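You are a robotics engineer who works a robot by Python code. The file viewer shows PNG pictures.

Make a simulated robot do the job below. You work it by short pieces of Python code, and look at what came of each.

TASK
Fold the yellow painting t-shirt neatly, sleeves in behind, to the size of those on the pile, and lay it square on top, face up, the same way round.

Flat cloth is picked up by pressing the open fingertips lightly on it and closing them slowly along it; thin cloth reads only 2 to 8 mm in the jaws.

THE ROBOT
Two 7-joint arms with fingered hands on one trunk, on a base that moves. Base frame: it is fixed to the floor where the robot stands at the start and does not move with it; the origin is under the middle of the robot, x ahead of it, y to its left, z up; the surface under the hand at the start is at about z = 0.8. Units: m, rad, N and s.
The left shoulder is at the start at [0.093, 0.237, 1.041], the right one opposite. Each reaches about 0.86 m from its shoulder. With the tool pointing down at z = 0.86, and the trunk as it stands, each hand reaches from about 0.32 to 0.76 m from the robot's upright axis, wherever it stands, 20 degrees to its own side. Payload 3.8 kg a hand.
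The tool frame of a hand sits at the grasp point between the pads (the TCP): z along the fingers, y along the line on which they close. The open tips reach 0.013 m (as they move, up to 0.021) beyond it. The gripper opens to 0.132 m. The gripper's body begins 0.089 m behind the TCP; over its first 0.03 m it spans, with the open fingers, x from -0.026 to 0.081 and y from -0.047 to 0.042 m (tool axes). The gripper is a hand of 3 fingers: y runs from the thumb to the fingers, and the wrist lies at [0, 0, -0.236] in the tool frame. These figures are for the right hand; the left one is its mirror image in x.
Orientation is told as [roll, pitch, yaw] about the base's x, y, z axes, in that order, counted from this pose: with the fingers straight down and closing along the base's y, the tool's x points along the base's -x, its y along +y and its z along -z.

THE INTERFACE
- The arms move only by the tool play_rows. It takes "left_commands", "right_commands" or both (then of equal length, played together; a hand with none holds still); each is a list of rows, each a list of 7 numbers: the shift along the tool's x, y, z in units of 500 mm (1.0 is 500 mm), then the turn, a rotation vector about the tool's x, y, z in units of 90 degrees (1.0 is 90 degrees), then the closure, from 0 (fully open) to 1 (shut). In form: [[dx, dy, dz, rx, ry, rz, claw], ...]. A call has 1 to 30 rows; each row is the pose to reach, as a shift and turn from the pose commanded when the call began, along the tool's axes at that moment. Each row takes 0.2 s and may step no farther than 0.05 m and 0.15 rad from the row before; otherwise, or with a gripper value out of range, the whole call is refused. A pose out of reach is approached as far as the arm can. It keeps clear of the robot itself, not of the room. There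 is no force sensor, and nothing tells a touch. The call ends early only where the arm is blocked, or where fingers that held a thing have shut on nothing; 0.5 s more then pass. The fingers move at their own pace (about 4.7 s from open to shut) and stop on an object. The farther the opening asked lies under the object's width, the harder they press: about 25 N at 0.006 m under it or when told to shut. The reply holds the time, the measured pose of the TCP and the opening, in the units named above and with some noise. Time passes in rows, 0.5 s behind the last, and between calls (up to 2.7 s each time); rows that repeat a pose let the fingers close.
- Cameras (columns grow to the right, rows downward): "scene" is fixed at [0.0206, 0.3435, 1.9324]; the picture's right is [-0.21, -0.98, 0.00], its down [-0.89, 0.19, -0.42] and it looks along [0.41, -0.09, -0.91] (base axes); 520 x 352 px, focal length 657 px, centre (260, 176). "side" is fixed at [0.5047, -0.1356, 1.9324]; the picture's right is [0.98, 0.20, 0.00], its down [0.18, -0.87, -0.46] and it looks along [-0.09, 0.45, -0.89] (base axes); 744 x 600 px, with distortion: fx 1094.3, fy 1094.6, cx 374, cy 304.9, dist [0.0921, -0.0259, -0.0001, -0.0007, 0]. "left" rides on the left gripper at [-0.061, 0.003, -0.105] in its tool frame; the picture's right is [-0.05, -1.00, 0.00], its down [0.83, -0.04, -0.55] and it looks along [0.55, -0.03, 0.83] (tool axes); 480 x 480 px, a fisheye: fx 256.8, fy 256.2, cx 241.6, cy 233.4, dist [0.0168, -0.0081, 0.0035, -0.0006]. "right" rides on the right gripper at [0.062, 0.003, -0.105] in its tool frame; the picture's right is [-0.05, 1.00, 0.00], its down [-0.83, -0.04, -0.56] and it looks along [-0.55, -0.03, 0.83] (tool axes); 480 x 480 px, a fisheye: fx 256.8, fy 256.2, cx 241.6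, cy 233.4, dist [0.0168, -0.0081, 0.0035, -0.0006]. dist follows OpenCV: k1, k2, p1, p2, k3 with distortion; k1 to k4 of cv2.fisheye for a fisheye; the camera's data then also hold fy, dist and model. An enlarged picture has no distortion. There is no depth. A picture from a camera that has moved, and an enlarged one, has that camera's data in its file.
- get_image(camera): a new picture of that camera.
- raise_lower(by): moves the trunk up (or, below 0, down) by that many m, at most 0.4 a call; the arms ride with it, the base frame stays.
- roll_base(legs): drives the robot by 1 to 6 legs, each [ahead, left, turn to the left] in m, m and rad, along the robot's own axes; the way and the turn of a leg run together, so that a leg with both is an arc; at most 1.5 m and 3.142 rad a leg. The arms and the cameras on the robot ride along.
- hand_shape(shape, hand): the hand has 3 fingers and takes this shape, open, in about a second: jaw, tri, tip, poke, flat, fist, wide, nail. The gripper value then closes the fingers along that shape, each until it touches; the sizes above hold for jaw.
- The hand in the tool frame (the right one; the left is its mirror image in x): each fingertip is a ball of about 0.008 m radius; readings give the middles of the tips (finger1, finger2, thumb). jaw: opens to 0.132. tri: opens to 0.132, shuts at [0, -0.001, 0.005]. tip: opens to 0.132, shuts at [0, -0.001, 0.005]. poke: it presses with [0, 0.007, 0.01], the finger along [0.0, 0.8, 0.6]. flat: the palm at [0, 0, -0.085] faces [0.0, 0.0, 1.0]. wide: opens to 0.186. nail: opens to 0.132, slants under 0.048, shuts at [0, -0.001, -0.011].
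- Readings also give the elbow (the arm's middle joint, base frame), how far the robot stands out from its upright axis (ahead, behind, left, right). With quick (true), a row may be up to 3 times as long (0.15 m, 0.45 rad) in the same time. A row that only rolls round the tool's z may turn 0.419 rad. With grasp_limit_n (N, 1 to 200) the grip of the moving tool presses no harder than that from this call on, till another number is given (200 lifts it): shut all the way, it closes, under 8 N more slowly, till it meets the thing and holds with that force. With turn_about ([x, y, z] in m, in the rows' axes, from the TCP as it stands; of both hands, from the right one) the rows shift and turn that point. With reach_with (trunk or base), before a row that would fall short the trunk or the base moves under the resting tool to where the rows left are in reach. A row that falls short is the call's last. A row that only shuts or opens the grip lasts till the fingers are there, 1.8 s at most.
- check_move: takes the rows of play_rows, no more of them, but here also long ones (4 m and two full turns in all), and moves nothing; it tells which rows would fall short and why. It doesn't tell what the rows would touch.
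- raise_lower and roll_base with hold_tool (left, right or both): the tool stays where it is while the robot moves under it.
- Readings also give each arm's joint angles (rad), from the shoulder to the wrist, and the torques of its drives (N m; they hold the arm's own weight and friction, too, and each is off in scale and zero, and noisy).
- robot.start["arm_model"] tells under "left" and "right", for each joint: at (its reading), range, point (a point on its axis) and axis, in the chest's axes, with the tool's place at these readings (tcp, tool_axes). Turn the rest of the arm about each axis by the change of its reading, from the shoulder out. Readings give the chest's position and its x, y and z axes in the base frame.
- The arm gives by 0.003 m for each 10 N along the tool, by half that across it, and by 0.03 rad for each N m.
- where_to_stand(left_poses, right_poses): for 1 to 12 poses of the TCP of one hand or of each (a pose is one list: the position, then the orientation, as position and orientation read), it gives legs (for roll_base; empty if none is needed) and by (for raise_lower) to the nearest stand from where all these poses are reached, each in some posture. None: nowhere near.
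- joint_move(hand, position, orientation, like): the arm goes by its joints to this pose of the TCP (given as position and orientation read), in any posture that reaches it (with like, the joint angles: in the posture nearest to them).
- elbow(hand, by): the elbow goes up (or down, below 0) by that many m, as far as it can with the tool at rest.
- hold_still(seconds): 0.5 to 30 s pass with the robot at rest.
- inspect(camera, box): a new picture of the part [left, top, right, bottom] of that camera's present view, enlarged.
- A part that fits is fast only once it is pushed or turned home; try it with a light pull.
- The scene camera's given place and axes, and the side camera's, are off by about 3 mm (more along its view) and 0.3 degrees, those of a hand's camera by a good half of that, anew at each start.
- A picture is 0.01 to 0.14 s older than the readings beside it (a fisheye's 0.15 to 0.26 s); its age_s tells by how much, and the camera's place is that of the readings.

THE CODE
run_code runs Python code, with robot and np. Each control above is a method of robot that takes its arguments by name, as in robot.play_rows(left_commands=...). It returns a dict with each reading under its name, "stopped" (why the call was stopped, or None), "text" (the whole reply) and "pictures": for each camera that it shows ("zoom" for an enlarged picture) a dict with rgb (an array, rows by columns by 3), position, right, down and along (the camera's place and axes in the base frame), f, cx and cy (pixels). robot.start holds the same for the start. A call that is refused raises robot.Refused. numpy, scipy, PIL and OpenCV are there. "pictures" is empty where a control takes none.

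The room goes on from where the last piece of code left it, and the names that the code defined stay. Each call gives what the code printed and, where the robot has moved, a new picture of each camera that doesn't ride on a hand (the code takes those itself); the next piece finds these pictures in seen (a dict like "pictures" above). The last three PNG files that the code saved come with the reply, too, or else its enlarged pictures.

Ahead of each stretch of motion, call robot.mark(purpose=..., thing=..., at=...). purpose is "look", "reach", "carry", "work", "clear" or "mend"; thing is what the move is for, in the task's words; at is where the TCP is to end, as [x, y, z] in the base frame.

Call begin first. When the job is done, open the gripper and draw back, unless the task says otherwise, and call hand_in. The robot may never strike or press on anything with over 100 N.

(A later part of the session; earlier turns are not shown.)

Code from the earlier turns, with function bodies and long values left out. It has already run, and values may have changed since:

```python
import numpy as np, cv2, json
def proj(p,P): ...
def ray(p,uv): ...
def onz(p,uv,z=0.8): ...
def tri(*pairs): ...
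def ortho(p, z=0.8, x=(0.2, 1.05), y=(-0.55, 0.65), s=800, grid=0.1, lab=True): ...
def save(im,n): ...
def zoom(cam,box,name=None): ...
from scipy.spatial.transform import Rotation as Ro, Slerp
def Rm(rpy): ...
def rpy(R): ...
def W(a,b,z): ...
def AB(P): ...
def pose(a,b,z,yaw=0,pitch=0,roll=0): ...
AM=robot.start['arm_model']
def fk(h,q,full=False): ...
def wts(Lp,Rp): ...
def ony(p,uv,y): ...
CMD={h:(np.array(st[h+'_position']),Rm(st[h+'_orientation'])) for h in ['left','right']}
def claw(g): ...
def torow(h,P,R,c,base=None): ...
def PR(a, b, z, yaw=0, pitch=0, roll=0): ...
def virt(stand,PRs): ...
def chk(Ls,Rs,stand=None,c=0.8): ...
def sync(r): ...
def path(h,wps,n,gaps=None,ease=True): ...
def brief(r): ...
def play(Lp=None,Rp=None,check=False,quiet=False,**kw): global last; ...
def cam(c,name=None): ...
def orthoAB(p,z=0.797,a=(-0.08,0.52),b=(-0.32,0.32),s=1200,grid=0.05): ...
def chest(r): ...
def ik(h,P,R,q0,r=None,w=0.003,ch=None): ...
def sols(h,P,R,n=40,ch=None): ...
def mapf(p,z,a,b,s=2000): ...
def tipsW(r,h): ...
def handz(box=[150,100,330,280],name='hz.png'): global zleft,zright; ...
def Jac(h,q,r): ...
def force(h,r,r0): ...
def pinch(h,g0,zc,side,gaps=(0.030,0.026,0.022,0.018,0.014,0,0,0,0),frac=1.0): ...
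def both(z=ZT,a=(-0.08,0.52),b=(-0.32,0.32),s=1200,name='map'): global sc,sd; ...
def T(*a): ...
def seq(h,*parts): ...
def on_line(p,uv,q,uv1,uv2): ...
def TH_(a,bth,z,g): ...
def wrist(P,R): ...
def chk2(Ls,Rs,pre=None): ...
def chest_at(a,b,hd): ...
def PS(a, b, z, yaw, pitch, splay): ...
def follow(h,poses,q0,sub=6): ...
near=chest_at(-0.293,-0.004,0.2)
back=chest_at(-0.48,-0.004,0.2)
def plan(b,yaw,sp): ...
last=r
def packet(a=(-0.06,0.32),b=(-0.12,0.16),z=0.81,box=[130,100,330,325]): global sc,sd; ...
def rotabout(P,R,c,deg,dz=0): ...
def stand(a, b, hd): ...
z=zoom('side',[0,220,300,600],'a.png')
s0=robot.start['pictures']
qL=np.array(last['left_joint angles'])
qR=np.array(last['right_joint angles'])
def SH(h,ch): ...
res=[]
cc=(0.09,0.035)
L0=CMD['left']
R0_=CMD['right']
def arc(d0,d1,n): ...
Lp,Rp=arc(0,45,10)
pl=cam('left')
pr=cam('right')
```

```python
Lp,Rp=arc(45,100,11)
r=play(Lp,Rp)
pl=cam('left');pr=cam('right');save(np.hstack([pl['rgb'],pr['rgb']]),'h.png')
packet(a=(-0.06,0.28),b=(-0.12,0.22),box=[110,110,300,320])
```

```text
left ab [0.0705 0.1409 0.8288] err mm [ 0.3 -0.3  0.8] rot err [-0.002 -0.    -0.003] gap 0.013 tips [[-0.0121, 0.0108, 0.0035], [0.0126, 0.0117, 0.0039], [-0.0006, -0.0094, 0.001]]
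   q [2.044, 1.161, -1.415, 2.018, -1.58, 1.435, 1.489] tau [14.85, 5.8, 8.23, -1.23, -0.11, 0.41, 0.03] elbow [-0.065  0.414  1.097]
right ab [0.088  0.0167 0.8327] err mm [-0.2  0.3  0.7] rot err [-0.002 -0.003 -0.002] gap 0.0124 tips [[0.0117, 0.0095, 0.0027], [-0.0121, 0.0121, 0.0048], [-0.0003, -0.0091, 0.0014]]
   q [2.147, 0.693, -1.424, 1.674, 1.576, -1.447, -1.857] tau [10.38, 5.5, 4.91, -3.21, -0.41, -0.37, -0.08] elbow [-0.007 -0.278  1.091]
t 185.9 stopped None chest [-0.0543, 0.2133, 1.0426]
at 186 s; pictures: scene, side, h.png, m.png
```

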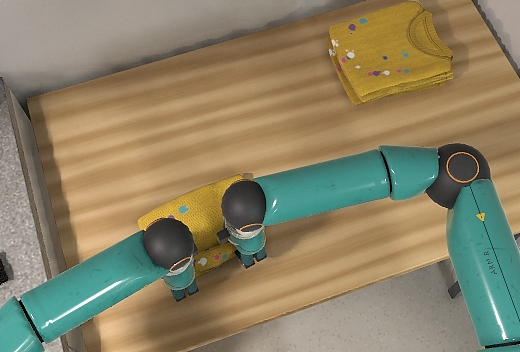

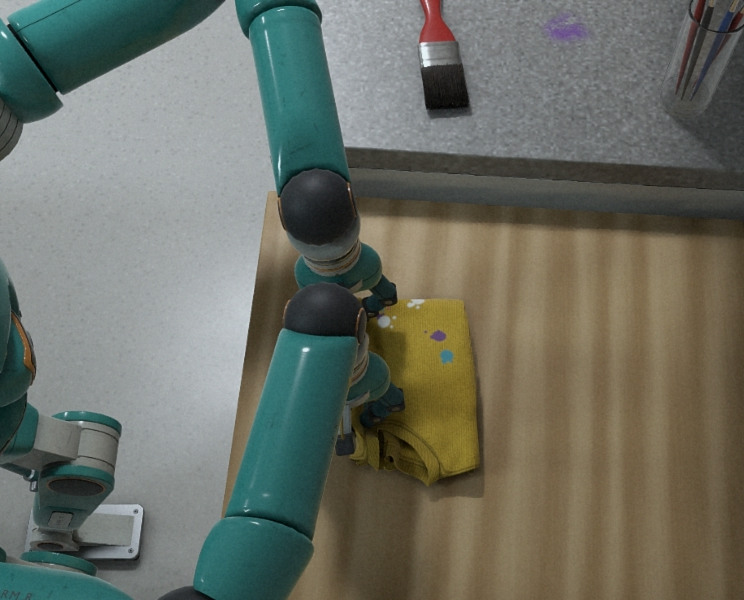

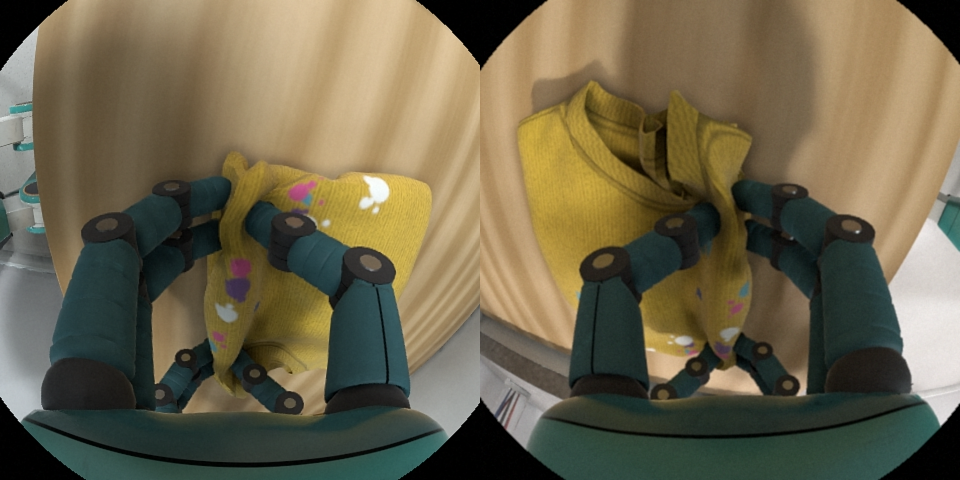

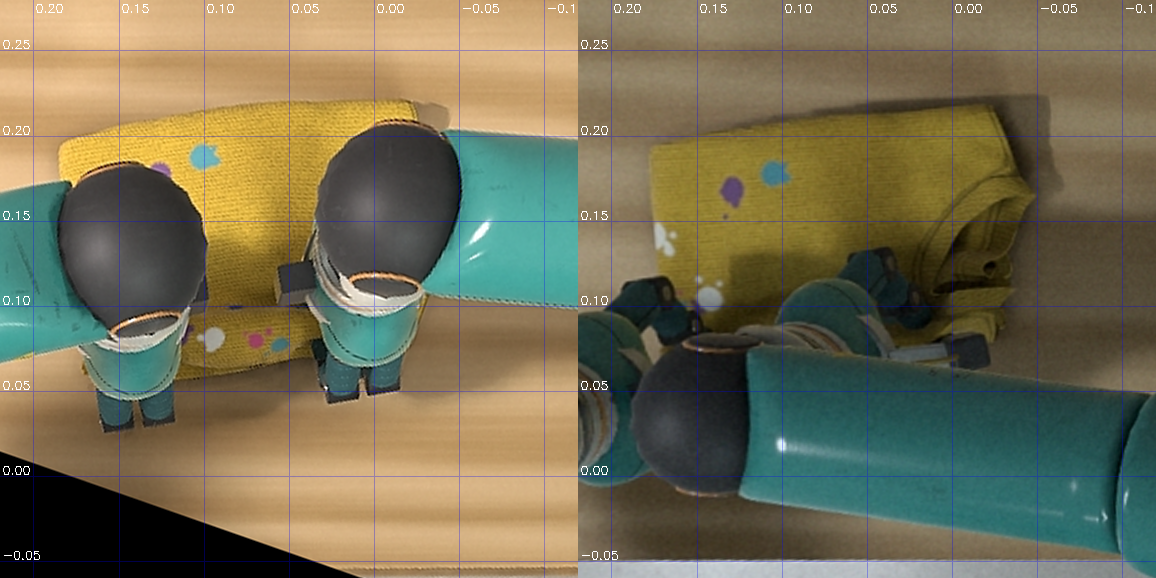

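```python
def unpinch(h,g0,g1,z0,z1,n,side=1,frac=1.0):
    P,R=CMD[h];y=R[:,1].copy();y[2]=0;y/=np.linalg.norm(y);out=[]
    for i in range(1,n+1):
        g=g0+(g1-g0)*i/n
        Q=P+side*y*frac*(g-g0)/2;Q[2]=z0+(z1-z0)*i/n;out.append((Q,R,claw(g)))
    return out
def down(h,z,n):
    P,R=CMD[h];Q=P.copy();Q[2]=z;return path(h,[(Q,R)],n)
ref=last
Lp=seq('left',lambda:down('left',0.818,3),lambda:unpinch('left',0.010,0.060,0.818,0.820,10))
Rp=seq('right',lambda:down('right',0.821,3),lambda:unpinch('right',0.010,0.060,0.821,0.823,10))
robot.mark(purpose='clear',thing='yellow painting t-shirt',at=Lp[-1][0].tolist())
r=play(Lp,Rp);print(force('left',r,ref),force('right',r,ref))
pl=cam('left');pr=cam('right');save(np.hstack([pl['rgb'],pr['rgb']]),'h.png')
packet(a=(-0.06,0.28),b=(-0.12,0.22),box=[110,110,300,320])
```

```text
left ab [0.0453 0.137  0.8203] err mm [-0.3  0.2  0.3] rot err [-0.     0.    -0.003] gap 0.0605 tips [[-0.012, 0.0381, 0.0069], [0.0113, 0.0379, 0.0048], [-0.0004, -0.0402, 0.004]]
   q [2.026, 1.169, -1.415, 2.112, -1.606, 1.431, 1.573] tau [14.19, 6.13, 8.77, -0.5, -0.09, 0.14, 0.07] elbow [-0.066  0.417  1.093]
right ab [0.0636 0.0121 0.8231] err mm [0.  0.  0.1] rot err [-0.002 -0.003 -0.002] gap 0.0605 tips [[0.0116, 0.0377, 0.0048], [-0.0119, 0.038, 0.0054], [0.0006, -0.0404, 0.004]]
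   q [2.143, 0.716, -1.447, 1.78, 1.56, -1.422, -1.773] tau [10.25, 3.75, 5.2, -2.92, -0.11, -0.06, 0.01] elbow [-0.009 -0.286  1.092]
t 189.0 stopped None chest [-0.0543, 0.2134, 1.0429]
[ 1.3 -0.1 -0.5] [ 1.  -2.9  1.2]
at 190 s; pictures: scene, side, h.png, m.png
```

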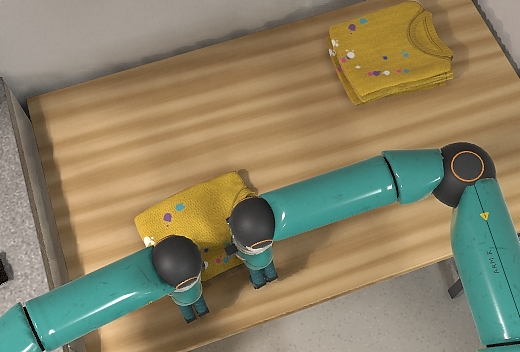

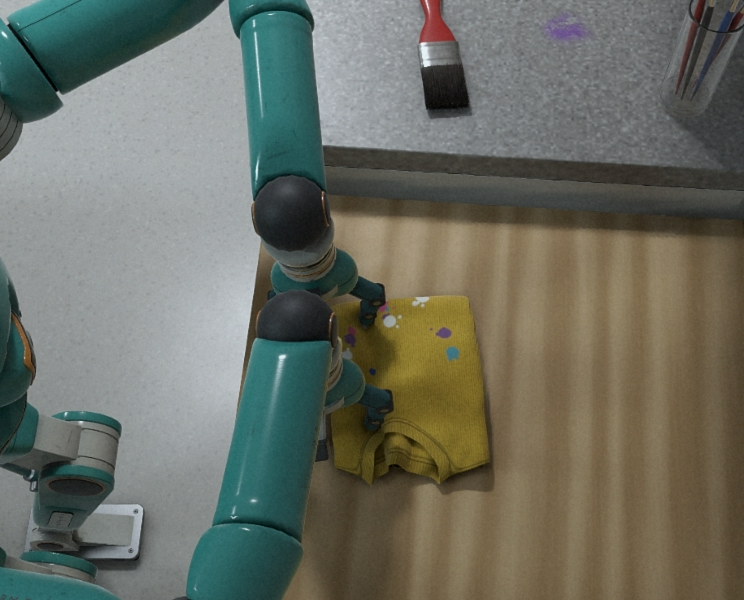

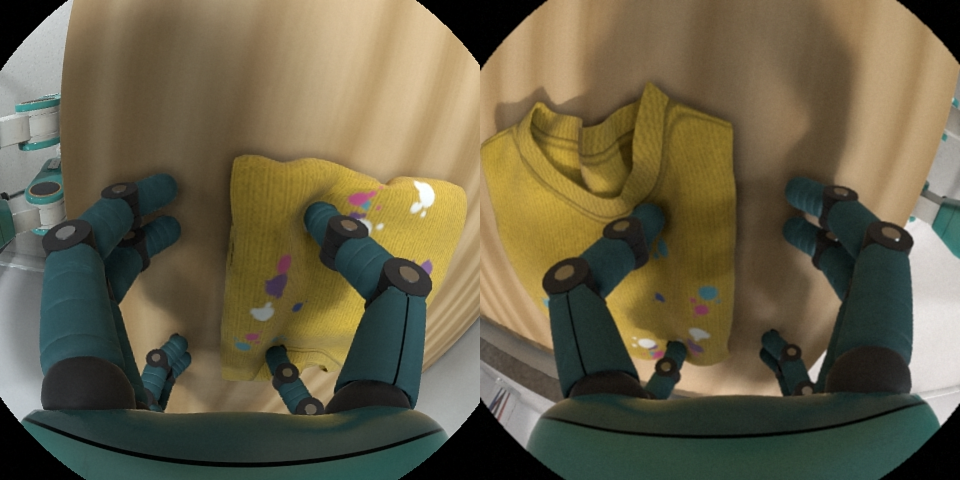

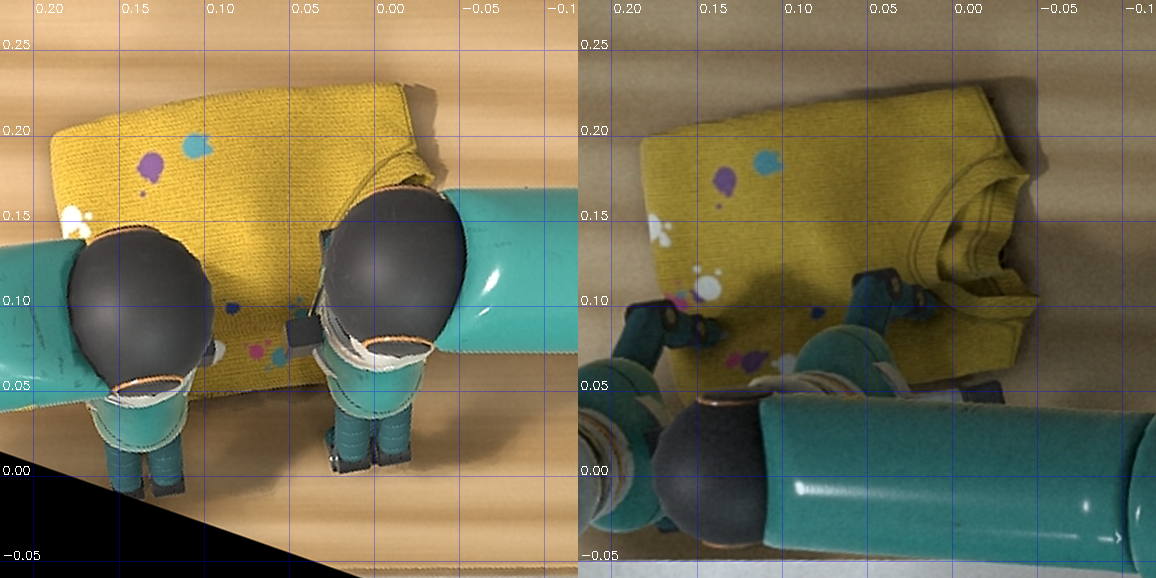

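```python
def PY(a,b,z,yaw,roll=0,pitch=0):
    # roll and pitch about the yawed axes
    P,R=PR(a,b,z,0,pitch,roll);return P,Ro.from_euler('z',yaw,degrees=True).as_matrix()@R
def pair(m,th,z,sp=0.124,roll=(-7,-7),pitch=(0,0)):
    d=np.array([np.cos(np.radians(th)),np.sin(np.radians(th))])*sp/2
    return PY(m[0]+d[0],m[1]+d[1],z,th,roll[0],pitch[0]),PY(m[0]-d[0],m[1]-d[1],z,th,roll[1],pitch[1])
ws=[pair((0.055,0.076),97,0.855,0.127),pair((0.075,0.10),72,0.875,0.13),pair((0.10,0.135),38,0.88,0.13),pair((0.117,0.163),7.6,0.872,0.124)]
Lp=path('left',[w[0] for w in ws],16,gaps=list(np.linspace(0.06,0.038,16)))
Rp=path('right',[w[1] for w in ws],16,gaps=list(np.linspace(0.06,0.038,16)))
c=play(Lp,Rp,check=True)
if 'every row' in c['text']:
    robot.mark(purpose='reach',thing='yellow painting t-shirt',at=Lp[-1][0].tolist())
    r=play(Lp,Rp)
    pl=cam('left');pr=cam('right');save(np.hstack([pl['rgb'],pr['rgb']]),'h.png')
    packet(a=(-0.06,0.28),b=(-0.12,0.22),box=[110,110,300,320])
```

```text
every row is in reach

left ab [0.1778 0.1709 0.8728] err mm [-0.7 -0.3  0.8] rot err [-0.002  0.001 -0.007] gap 0.0391 tips [[-0.0127, 0.0253, 0.0046], [0.0125, 0.0266, 0.0052], [0.0003, -0.0279, 0.0038]]
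   q [2.012, 1.082, -1.285, 1.438, -1.384, 1.524, -0.634] tau [17.32, 6.99, 9.38, -0.6, -0.12, 0.0, 0.07] elbow [-0.052  0.395  1.088]
right ab [0.0546 0.1546 0.8723] err mm [-1.  -0.2  0.3] rot err [-0.005  0.005 -0.004] gap 0.0394 tips [[0.0129, 0.0269, 0.005], [-0.0119, 0.0266, 0.0046], [0.0003, -0.0287, 0.0047]]
   q [2.354, 0.166, -1.464, 1.031, 1.806, -1.634, -0.346] tau [10.47, 7.93, 3.89, -3.39, -0.26, -0.06, 0.05] elbow [-0.04  -0.101  1.116]
t 193.5 stopped None chest [-0.0547, 0.2133, 1.0441]
at 193 s; pictures: scene, side, h.png, m.png
```

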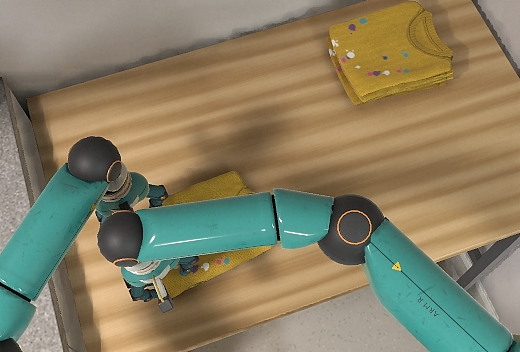

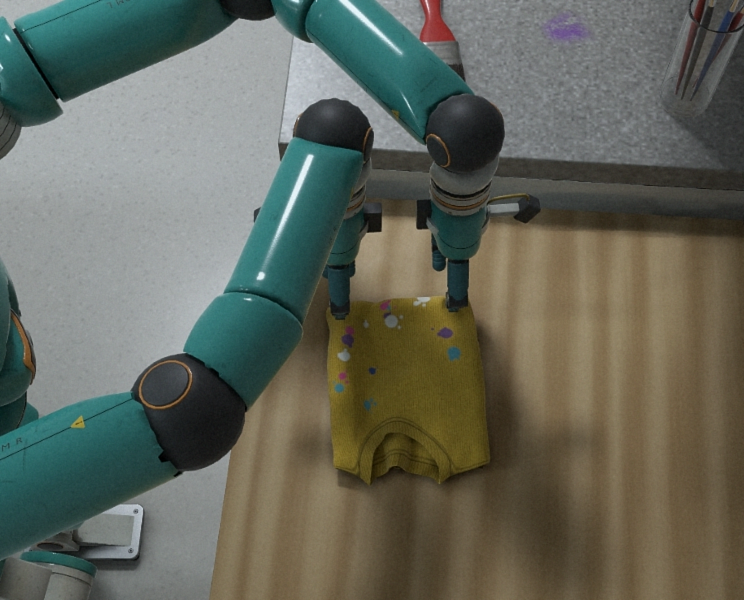

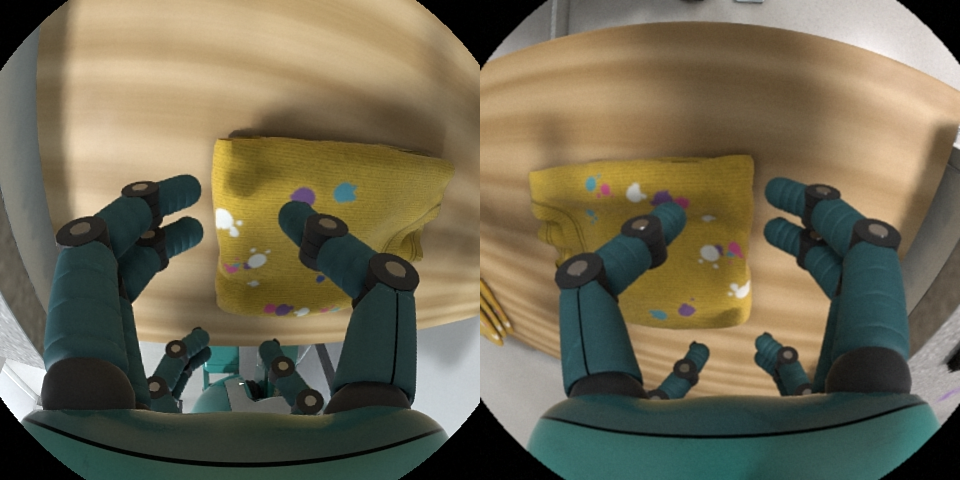

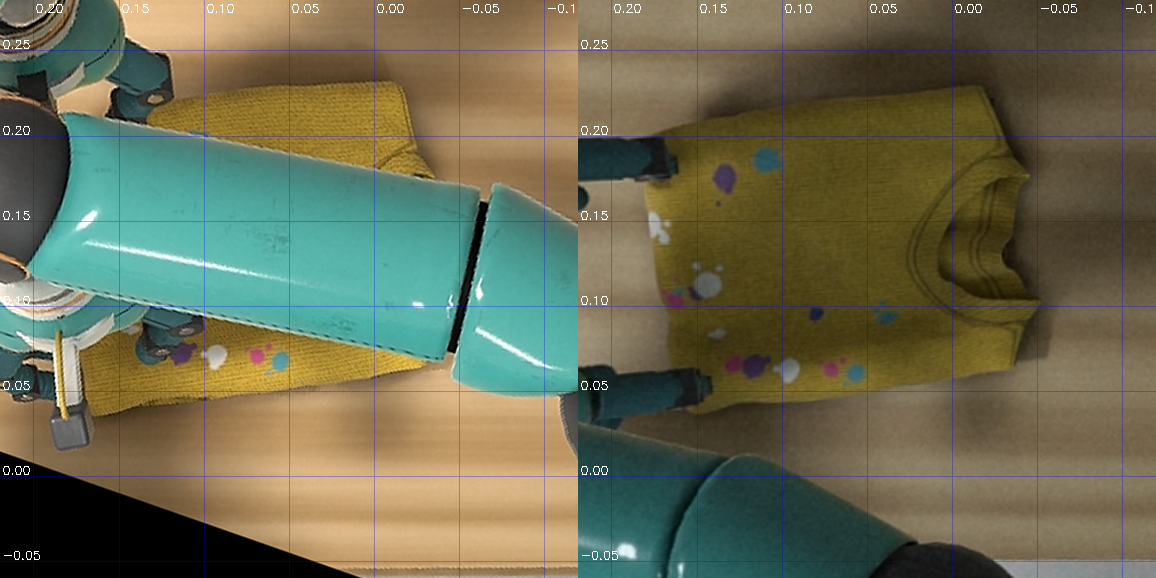

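```python
zl=zoom('left',[190,110,410,330],'a.png');zr=zoom('right',[80,130,300,350],'b.png')
zs=zoom('side',[300,270,520,500],'c.png')
print('left cam',AB(zl['position']),'right cam',AB(zr['position']))
```

```text
left cam [0.23722221 0.1944665  0.9759    ] right cam [-0.00756131  0.16383845  0.9769    ]
at 193 s; pictures: a.png, b.png, c.png
```

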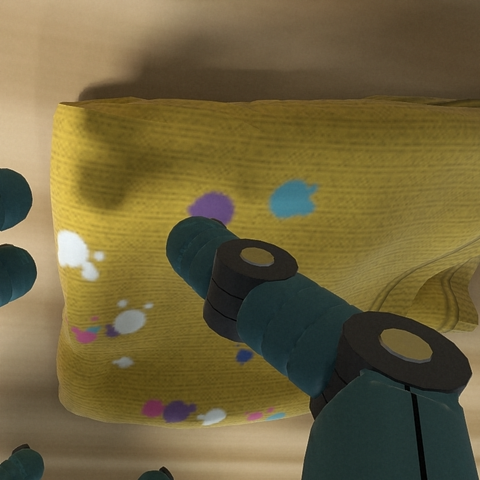

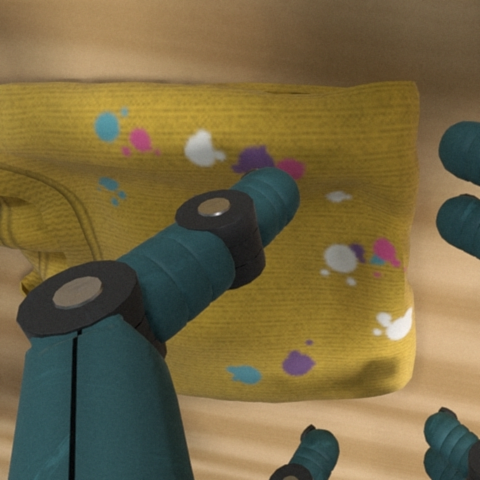

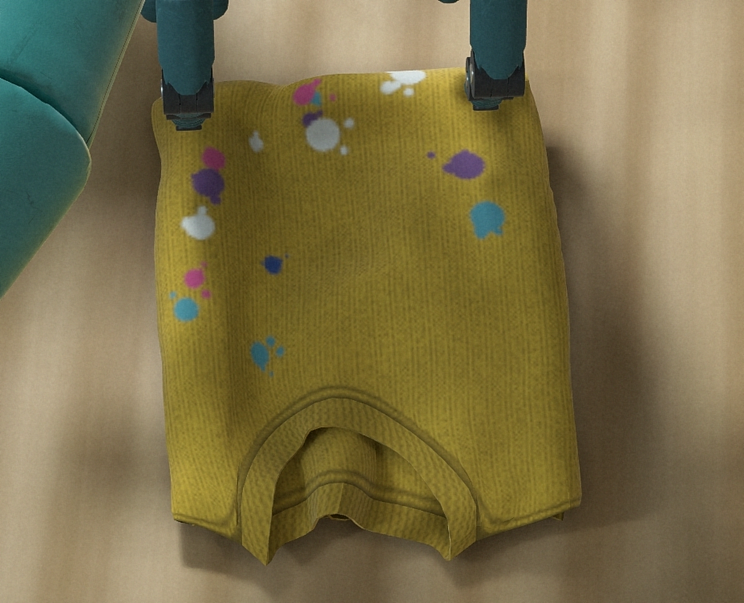

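```python
for nm,ul,ur,us in [('white',(130,321),(340,258),(323,135)),('purpleR',(211,207),(298,362),(465,164)),('teal',(292,198),(245,375),(487,218)),('pinkL',(153,409),(289,168),(213,158)),('whiteL',(213,416),(200,149),(198,225)),('smallwhite',(123,363),(338,196),(256,142)),('pinkfold',(83,334),(387,251),(306,94)),('tealL',(274,415),(107,126),(185,309))]:
    print(nm,T((zl,ul),(zr,ur)),T((zl,ul),(zr,ur),(zs,us))[0])
for z_ in (0.81,0.82,0.83):
    print(z_,'far corner',AB(onz(zl,(57,103),z_)).round(4),'edge',AB(onz(zl,(51,160),z_)).round(4),AB(onz(zl,(56,240),z_)).round(4),'side',AB(onz(zl,(130,98),z_)).round(4),'| near corner',AB(onz(zr,(417,82),z_)).round(4),'edge',AB(onz(zr,(419,140),z_)).round(4),AB(onz(zr,(410,215),z_)).round(4),'side',AB(onz(zr,(350,84),z_)).round(4))
```

```text
white (array([0.1156, 0.1431, 0.8259]), array([0.0022, 0.0022])) [0.1142 0.141  0.8234]
purpleR (array([0.178 , 0.1272, 0.8346]), array([0.0016, 0.0016])) [0.1764 0.1256 0.8329]
teal (array([0.1874, 0.1015, 0.8402]), array([0.0016, 0.0016])) [0.1863 0.0991 0.838 ]
pinkL (array([0.0697, 0.1235, 0.8362]), array([0.0025, 0.0025])) [0.0682 0.1211 0.8335]
whiteL (array([0.0665, 0.091 , 0.8369]), array([0.0026, 0.0026])) [0.0649 0.0883 0.8342]
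smallwhite (array([0.0865, 0.14  , 0.8229]), array([0.0024, 0.0024])) [0.0852 0.1376 0.8198]
pinkfold (array([0.1072, 0.163 , 0.827 ]), array([0.0019, 0.0019])) [0.1056 0.1607 0.8242]
tealL (array([0.0642, 0.054 , 0.8332]), array([0.0029, 0.0029])) [0.0627 0.0508 0.8304]
0.81 far corner [0.2001 0.1834 0.81  ] edge [0.1791 0.1831 0.81  ] [0.1444 0.177  0.81  ] side [0.2058 0.1576 0.81  ] | near corner [0.0411 0.1673 0.81  ] edge [0.0634 0.1714 0.81  ] [0.0985 0.1727 0.81  ] side [0.0446 0.1427 0.81  ]
0.82 far corner [0.2024 0.1841 0.82  ] edge [0.1826 0.1838 0.82  ] [0.15   0.1781 0.82  ] side [0.2077 0.1598 0.82  ] | near corner [0.0381 0.1671 0.82  ] edge [0.0591 0.1709 0.82  ] [0.0921 0.1722 0.82  ] side [0.0415 0.144  0.82  ]
0.83 far corner [0.2046 0.1847 0.83  ] edge [0.1861 0.1845 0.83  ] [0.1556 0.1791 0.83  ] side [0.2096 0.162  0.83  ] | near corner [0.0352 0.1669 0.83  ] edge [0.0549 0.1705 0.83  ] [0.0858 0.1717 0.83  ] side [0.0384 0.1453 0.83  ]
at 193 s; pictures: none, as the robot has not moved
```

```python
ref=last
Lp=path('left',[PY(0.180,0.174,0.845,6,-6),PY(0.180,0.174,0.8155,6,-6)],7)
Rp=path('right',[PY(0.058,0.162,0.845,6,-6),PY(0.058,0.162,0.8185,6,-6)],7)
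robot.mark(purpose='reach',thing='yellow painting t-shirt',at=Lp[-1][0].tolist())
r=play(Lp,Rp);print(force('left',r,ref),force('right',r,ref))
handz([130,90,350,310])
```

```text
left ab [0.1795 0.173  0.8179] err mm [-0.5 -1.   2.4] rot err [-0.003 -0.002 -0.002] gap 0.0396 tips [[-0.0129, 0.028, 0.005], [0.0125, 0.0266, 0.0052], [0.0003, -0.0279, 0.0038]]
   q [1.927, 1.056, -1.311, 1.438, -1.447, 1.442, -0.66] tau [14.76, 7.4, 7.36, -0.62, -0.1, 0.15, -0.06] elbow [-0.049  0.395  1.063]
right ab [0.0575 0.1619 0.82  ] err mm [-0.5 -0.1  1.5] rot err [0.001 0.002 0.003] gap 0.0394 tips [[0.0129, 0.0269, 0.005], [-0.0119, 0.0266, 0.0046], [0.0003, -0.0287, 0.0047]]
   q [2.264, 0.129, -1.491, 1.016, 1.742, -1.553, -0.323] tau [9.67, 4.68, 3.15, -2.84, -0.03, 0.06, 0.06] elbow [-0.036 -0.097  1.083]
t 195.4 stopped None chest [-0.0551, 0.2131, 1.0442]
[ 0.7 -1.7  4.2] [ 2.1 -2.7  3.6]
at 195 s; pictures: scene, side, hz.png
```

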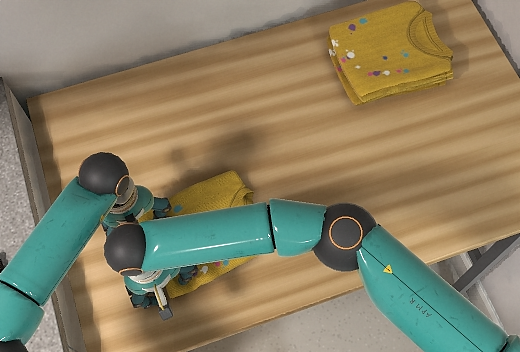

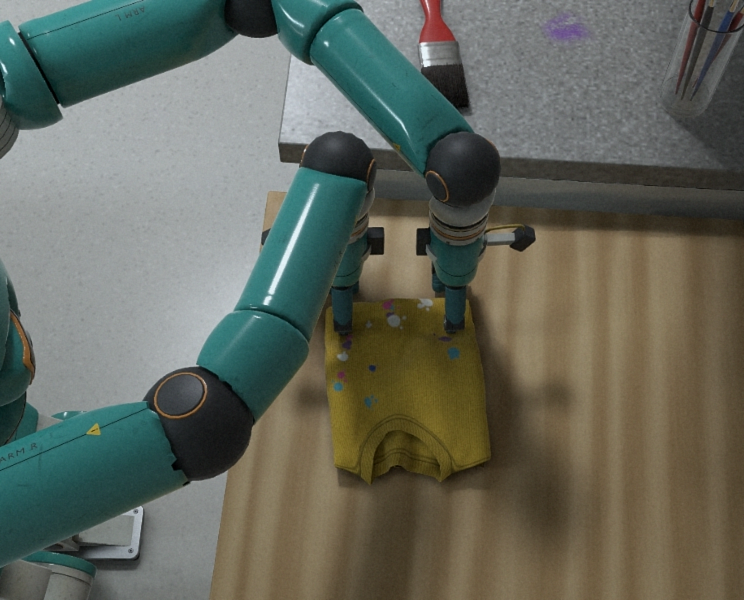

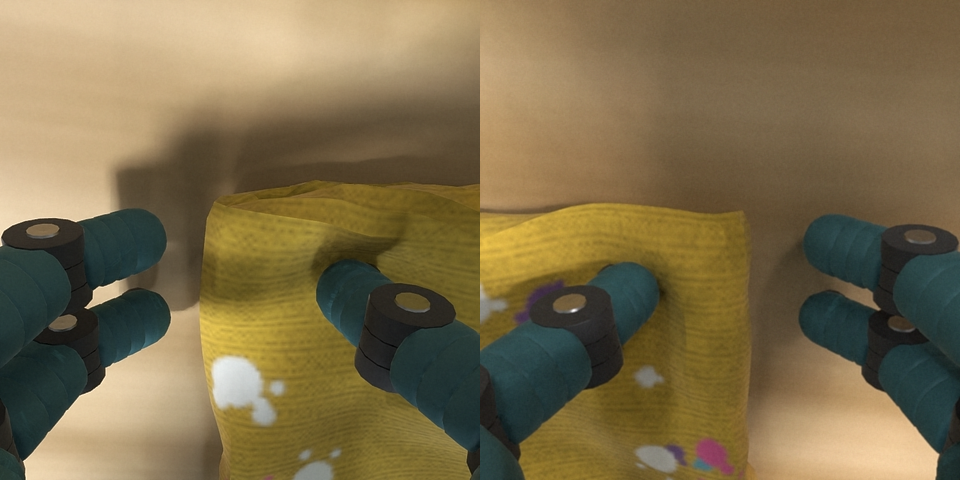

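```python
G=(0.035,0.031,0.027,0.023,0.019,0.015,0.011,0,0,0,0)
Lp=pinch('left',0.039,0.816,-1,G,frac=0.85);Rp=pinch('right',0.039,0.8185,-1,G,frac=0.85)
r=play(Lp,Rp);print(force('left',r,ref),force('right',r,ref))
handz([130,90,350,310])
```

```text
left ab [0.1811 0.16   0.8178] err mm [-0.4  0.8  1.8] rot err [-0. -0.  0.] gap 0.0113 tips [[-0.0112, 0.0114, 0.0042], [0.0121, 0.0084, 0.0032], [0.0002, -0.0083, 0.0015]]
   q [1.953, 1.023, -1.339, 1.421, -1.438, 1.436, -0.642] tau [16.49, 6.01, 8.03, -0.57, 0.02, -0.12, 0.0] elbow [-0.044  0.384  1.066]
right ab [0.0586 0.1484 0.8204] err mm [-1.   1.2  1.9] rot err [0.004 0.001 0.003] gap 0.0146 tips [[0.0116, 0.0088, 0.0031], [-0.0119, 0.0108, 0.0023], [0.0004, -0.0092, 0.0001]]
   q [2.274, 0.183, -1.522, 1.089, 1.766, -1.527, -0.305] tau [9.71, 5.89, 2.87, -3.18, -0.18, -0.29, 0.04] elbow [-0.03  -0.112  1.09 ]
t 198.0 stopped None chest [-0.0552, 0.2134, 1.0442]
[-0.4  0.9  2.9] [ 1.2 -0.9  2.9]
at 198 s; pictures: scene, side, hz.png
```

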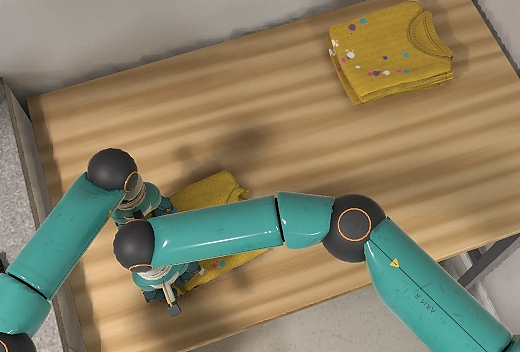

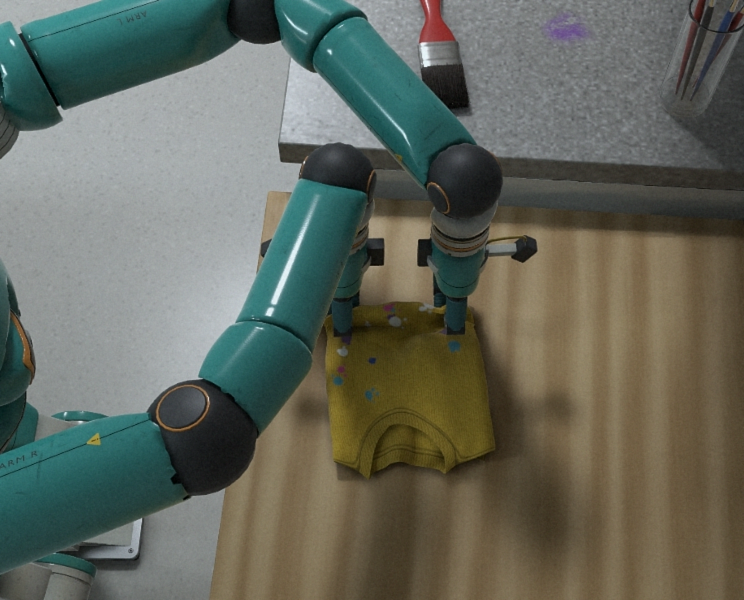

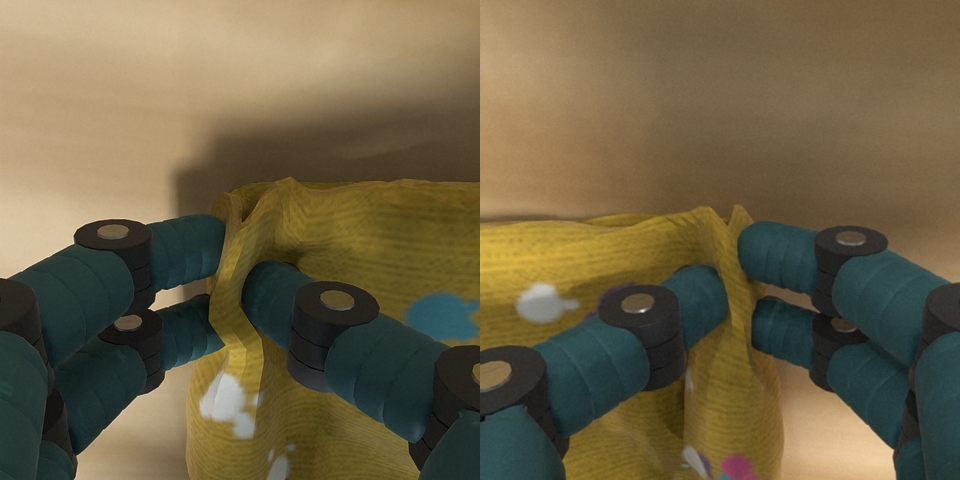

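```python
m0=(AB(CMD['left'][0])[:2]+AB(CMD['right'][0])[:2])/2;print(m0)
ws=[pair((0.121,0.145),5.6,0.87,0.123,(-6,-6)),pair((0.124,0.11),4,0.96,0.124,(-6,-6),(0,-2)),pair((0.128,0.06),2,1.05,0.124,(-8,-8),(0,-4))]
Lp=path('left',[w[0] for w in ws],16);Rp=path('right',[w[1] for w in ws],16)
c=play(Lp,Rp,check=True)
if 'every row' in c['text']:
    robot.mark(purpose='carry',thing='yellow painting t-shirt',at=Lp[-1][0].tolist())
    r=play(Lp,Rp)
    pl=cam('left');pr=cam('right');save(np.hstack([pl['rgb'],pr['rgb']]),'h.png')
    handz([130,90,350,310])
```

```text
[0.12055486 0.15320649]
every row is in reach

left ab [0.1889 0.062  1.0497] err mm [-1.1 -0.2 -0.3] rot err [-0.001 -0.    -0.003] gap 0.009 tips [[-0.0117, 0.01, 0.0042], [0.0122, 0.0095, 0.0044], [0.0005, -0.0085, 0.0023]]
   q [2.374, 0.737, -1.22, 0.941, -1.302, 1.84, -0.726] tau [19.0, 6.78, 6.72, -0.77, -0.08, -0.02, 0.07] elbow [-0.028  0.269  1.171]
right ab [0.0658 0.0573 1.0504] err mm [-0.2 -0.5  0.4] rot err [0.001 0.003 0.004] gap 0.0095 tips [[0.0122, 0.0076, 0.003], [-0.0129, 0.0101, 0.0038], [0.0007, -0.0089, 0.0012]]
   q [2.578, 0.49, -1.358, 1.192, 1.927, -1.874, -0.321] tau [10.56, 6.83, 3.85, -4.61, -0.18, -0.18, 0.1] elbow [-0.049 -0.185  1.214]
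t 201.8 stopped None chest [-0.0543, 0.2134, 1.0429]
at 202 s; pictures: scene, side, h.png, hz.png
```

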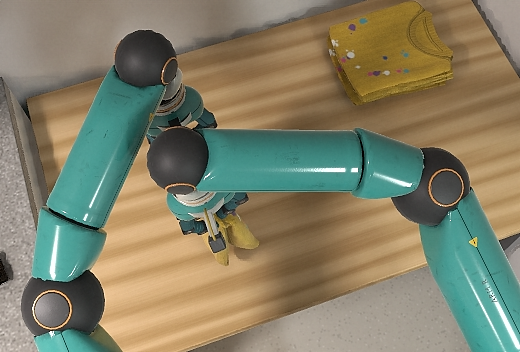

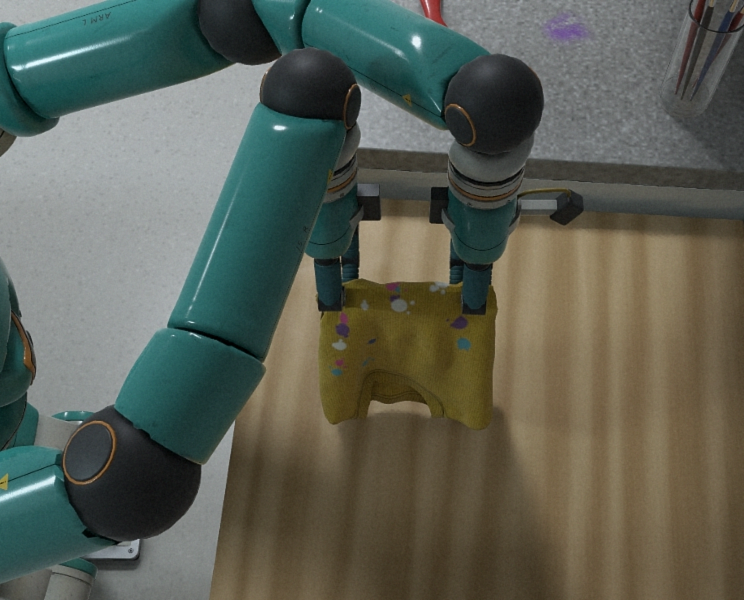

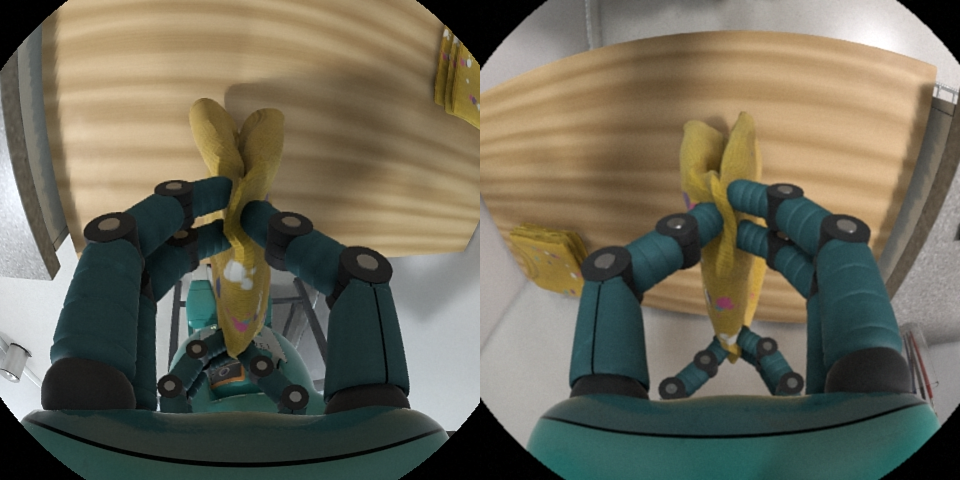

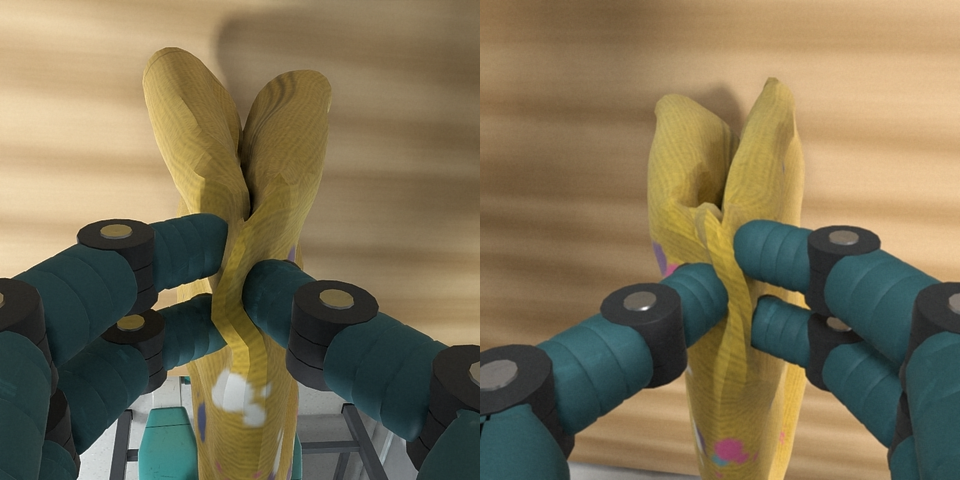

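```python
zl=zoom('left',[170,80,310,220]);zr=zoom('right',[170,90,310,230]);save(np.hstack([zl['rgb'],zr['rgb']]),'a.png')
zs=zoom('side',[300,270,520,450],'b.png');zc=zoom('scene',[170,195,290,280],'c.png')
```

```text
at 203 s; pictures: a.png, b.png, c.png
```

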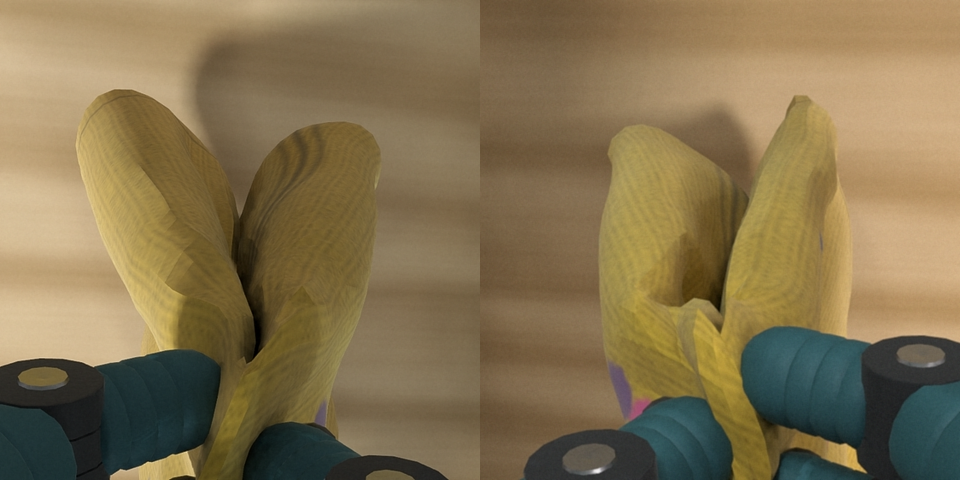

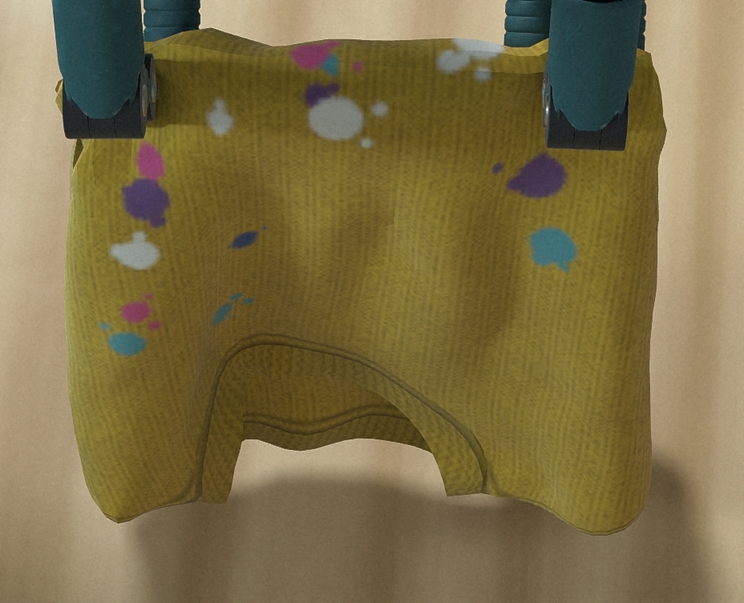

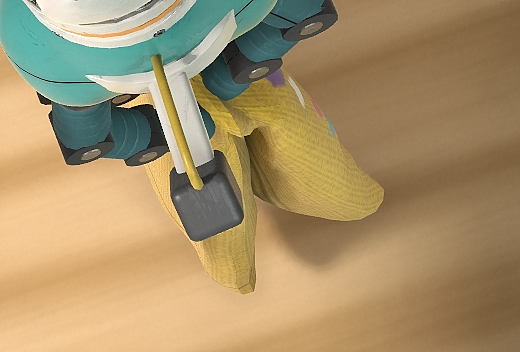

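```python
print('near shoulder',T((zs,(116,521)),(zc,(383,195)),(zr,(131,145))))
print('far shoulder',T((zs,(610,532)),(zl,(370,137))))
print('near hem',T((zc,(248,292)),(zr,(321,97))))
for z_ in (0.86,0.87,0.88): print('far hem',AB(onz(zl,(115,90),z_)).round(3),'tips',AB(onz(zs,(228,502),z_)).round(3),AB(onz(zs,(449,495),z_)).round(3),'back neck',AB(onz(zs,(345,440),z_+0.02)).round(3))
zp=zoom('scene',[315,0,470,110],'a.png');save(orthoAB(zp,0.865,a=(0.24,0.50),b=(-0.53,-0.23),s=2600),'b.png')
```

```text
near shoulder (array([ 0.0644, -0.0077,  0.8645]), array([0.0029, 0.0019, 0.0029]))
far shoulder (array([ 0.2183, -0.0043,  0.8699]), array([0.0038, 0.0038]))
near hem (array([0.0639, 0.0561, 0.7953]), array([0., 0.]))
far hem [0.229 0.083 0.86 ] tips [0.096 0.001 0.86 ] [0.165 0.009 0.86 ] back neck [0.131 0.017 0.88 ]
far hem [0.23  0.083 0.87 ] tips [ 0.096 -0.003  0.87 ] [0.165 0.005 0.87 ] back neck [0.131 0.012 0.89 ]
far hem [0.231 0.083 0.88 ] tips [ 0.097 -0.007  0.88 ] [0.164 0.001 0.88 ] back neck [0.131 0.008 0.9  ]
at 203 s; pictures: a.png, b.png
```

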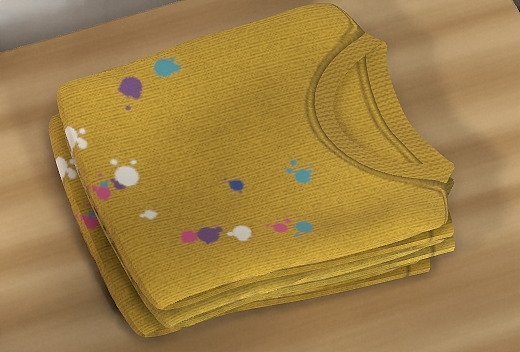

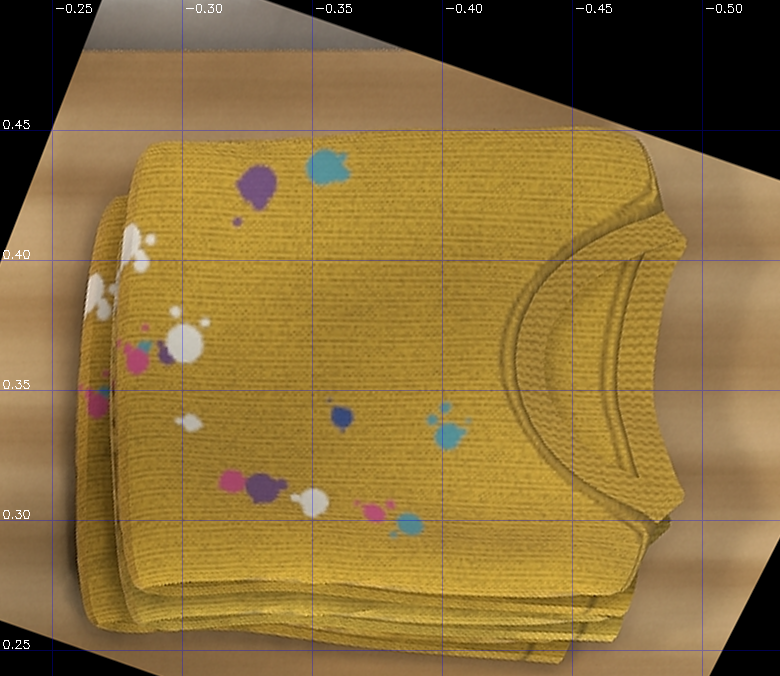

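```python
def laypath(pt=(-6,-10),rl=(-35,-30),am=0.361):
    return [pair((am,-0.44),0,1.09,0.124,rl,pt),pair((am,-0.455),0,1.05,0.124,rl,pt),pair((am,-0.38),0,1.00,0.124,rl,pt),pair((am,-0.325),0,0.94,0.124,rl,pt),pair((am,-0.30),0,0.895,0.124,rl,pt)]
carry=pair((0.128,0.06),8,1.095,0.124,(-22,-20),(-4,-8))
qL=np.array(last['left_joint angles']);qR=np.array(last['right_joint angles'])
for st in [(-0.25,-0.18,-22),(-0.235,-0.18,-22),(-0.235,-0.16,-25),(-0.22,-0.18,-22)]:
    f=stand(*st);ws=laypath();print(st)
    Ls=[carry[0]]+[f(*w[0]) for w in ws];Rs=[carry[1]]+[f(*w[1]) for w in ws]
    c=chk2(Ls,Rs)
    ch=chest_at(*st)
    follow('left',[(w[0],ch) for w in (ws[0],ws[-1])],qL);follow('right',[(w[1],ch) for w in (ws[0],ws[-1])],qR)
```

```text
(-0.25, -0.18, -22)
every row is in reach

left [ 0.423 -0.44   1.09 ] e 0.0000 [ 2.36  0.64 -1.14  0.63 -1.32  1.42 -0.58] el [ 0.21 -0.1   1.16]
left [ 0.423 -0.3    0.895] e 0.0000 [ 1.86  1.16 -1.14  1.45 -1.35  1.06 -0.48] el [0.24 0.09 1.06]
right [ 0.299 -0.44   1.09 ] e 0.0000 [ 2.65  0.52 -1.58  1.03  1.61 -1.88 -1.06] el [ 0.02 -0.49  1.23]
right [ 0.299 -0.3    0.895] e 0.0000 [ 2.44  0.17 -1.64  1.05  1.56 -1.72 -0.67] el [ 0.06 -0.41  1.14]
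(-0.235, -0.18, -22)
every row is in reach

left [ 0.423 -0.44   1.09 ] e 0.0000 [ 2.34  0.69 -1.13  0.78 -1.33  1.4  -0.48] el [ 0.23 -0.09  1.16]
left [ 0.423 -0.3    0.895] e 0.0000 [ 1.85  1.19 -1.13  1.53 -1.37  1.05 -0.42] el [0.25 0.09 1.06]
right [ 0.299 -0.44   1.09 ] e 0.0000 [ 2.65  0.57 -1.56  1.13  1.62 -1.9  -1.  ] el [ 0.03 -0.5   1.23]
right [ 0.299 -0.3    0.895] e 0.0000 [ 2.44  0.21 -1.63  1.15  1.57 -1.73 -0.61] el [ 0.08 -0.42  1.14]
(-0.235, -0.16, -25)
every row is in reach

left [ 0.423 -0.44   1.09 ] e 0.0000 [ 2.33  0.72 -1.13  0.79 -1.35  1.4  -0.45] el [ 0.24 -0.08  1.16]
left [ 0.423 -0.3    0.895] e 0.0000 [ 1.85  1.23 -1.14  1.55 -1.38  1.03 -0.38] el [0.26 0.1  1.07]
right [ 0.299 -0.44   1.09 ] e 0.0000 [ 2.65  0.53 -1.57  1.07  1.61 -1.87 -1.07] el [ 0.01 -0.49  1.23]
right [ 0.299 -0.3    0.895] e 0.0000 [ 2.44  0.19 -1.63  1.13  1.56 -1.7  -0.66] el [ 0.06 -0.41  1.14]
(-0.22, -0.18, -22)
every row is in reach

left [ 0.423 -0.44   1.09 ] e 0.0000 [ 2.33  0.73 -1.12  0.89 -1.34  1.39 -0.41] el [ 0.25 -0.08  1.16]
left [ 0.423 -0.3    0.895] e 0.0000 [ 1.84  1.21 -1.13  1.6  -1.39  1.04 -0.37] el [0.26 0.1  1.06]
right [ 0.299 -0.44   1.09 ] e 0.0000 [ 2.65  0.61 -1.54  1.22  1.63 -1.91 -0.95] el [ 0.04 -0.52  1.24]
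right [ 0.299 -0.3    0.895] e 0.0000 [ 2.44  0.24 -1.62  1.24  1.57 -1.74 -0.55] el [ 0.09 -0.43  1.14]
at 203 s; pictures: scene, side
```

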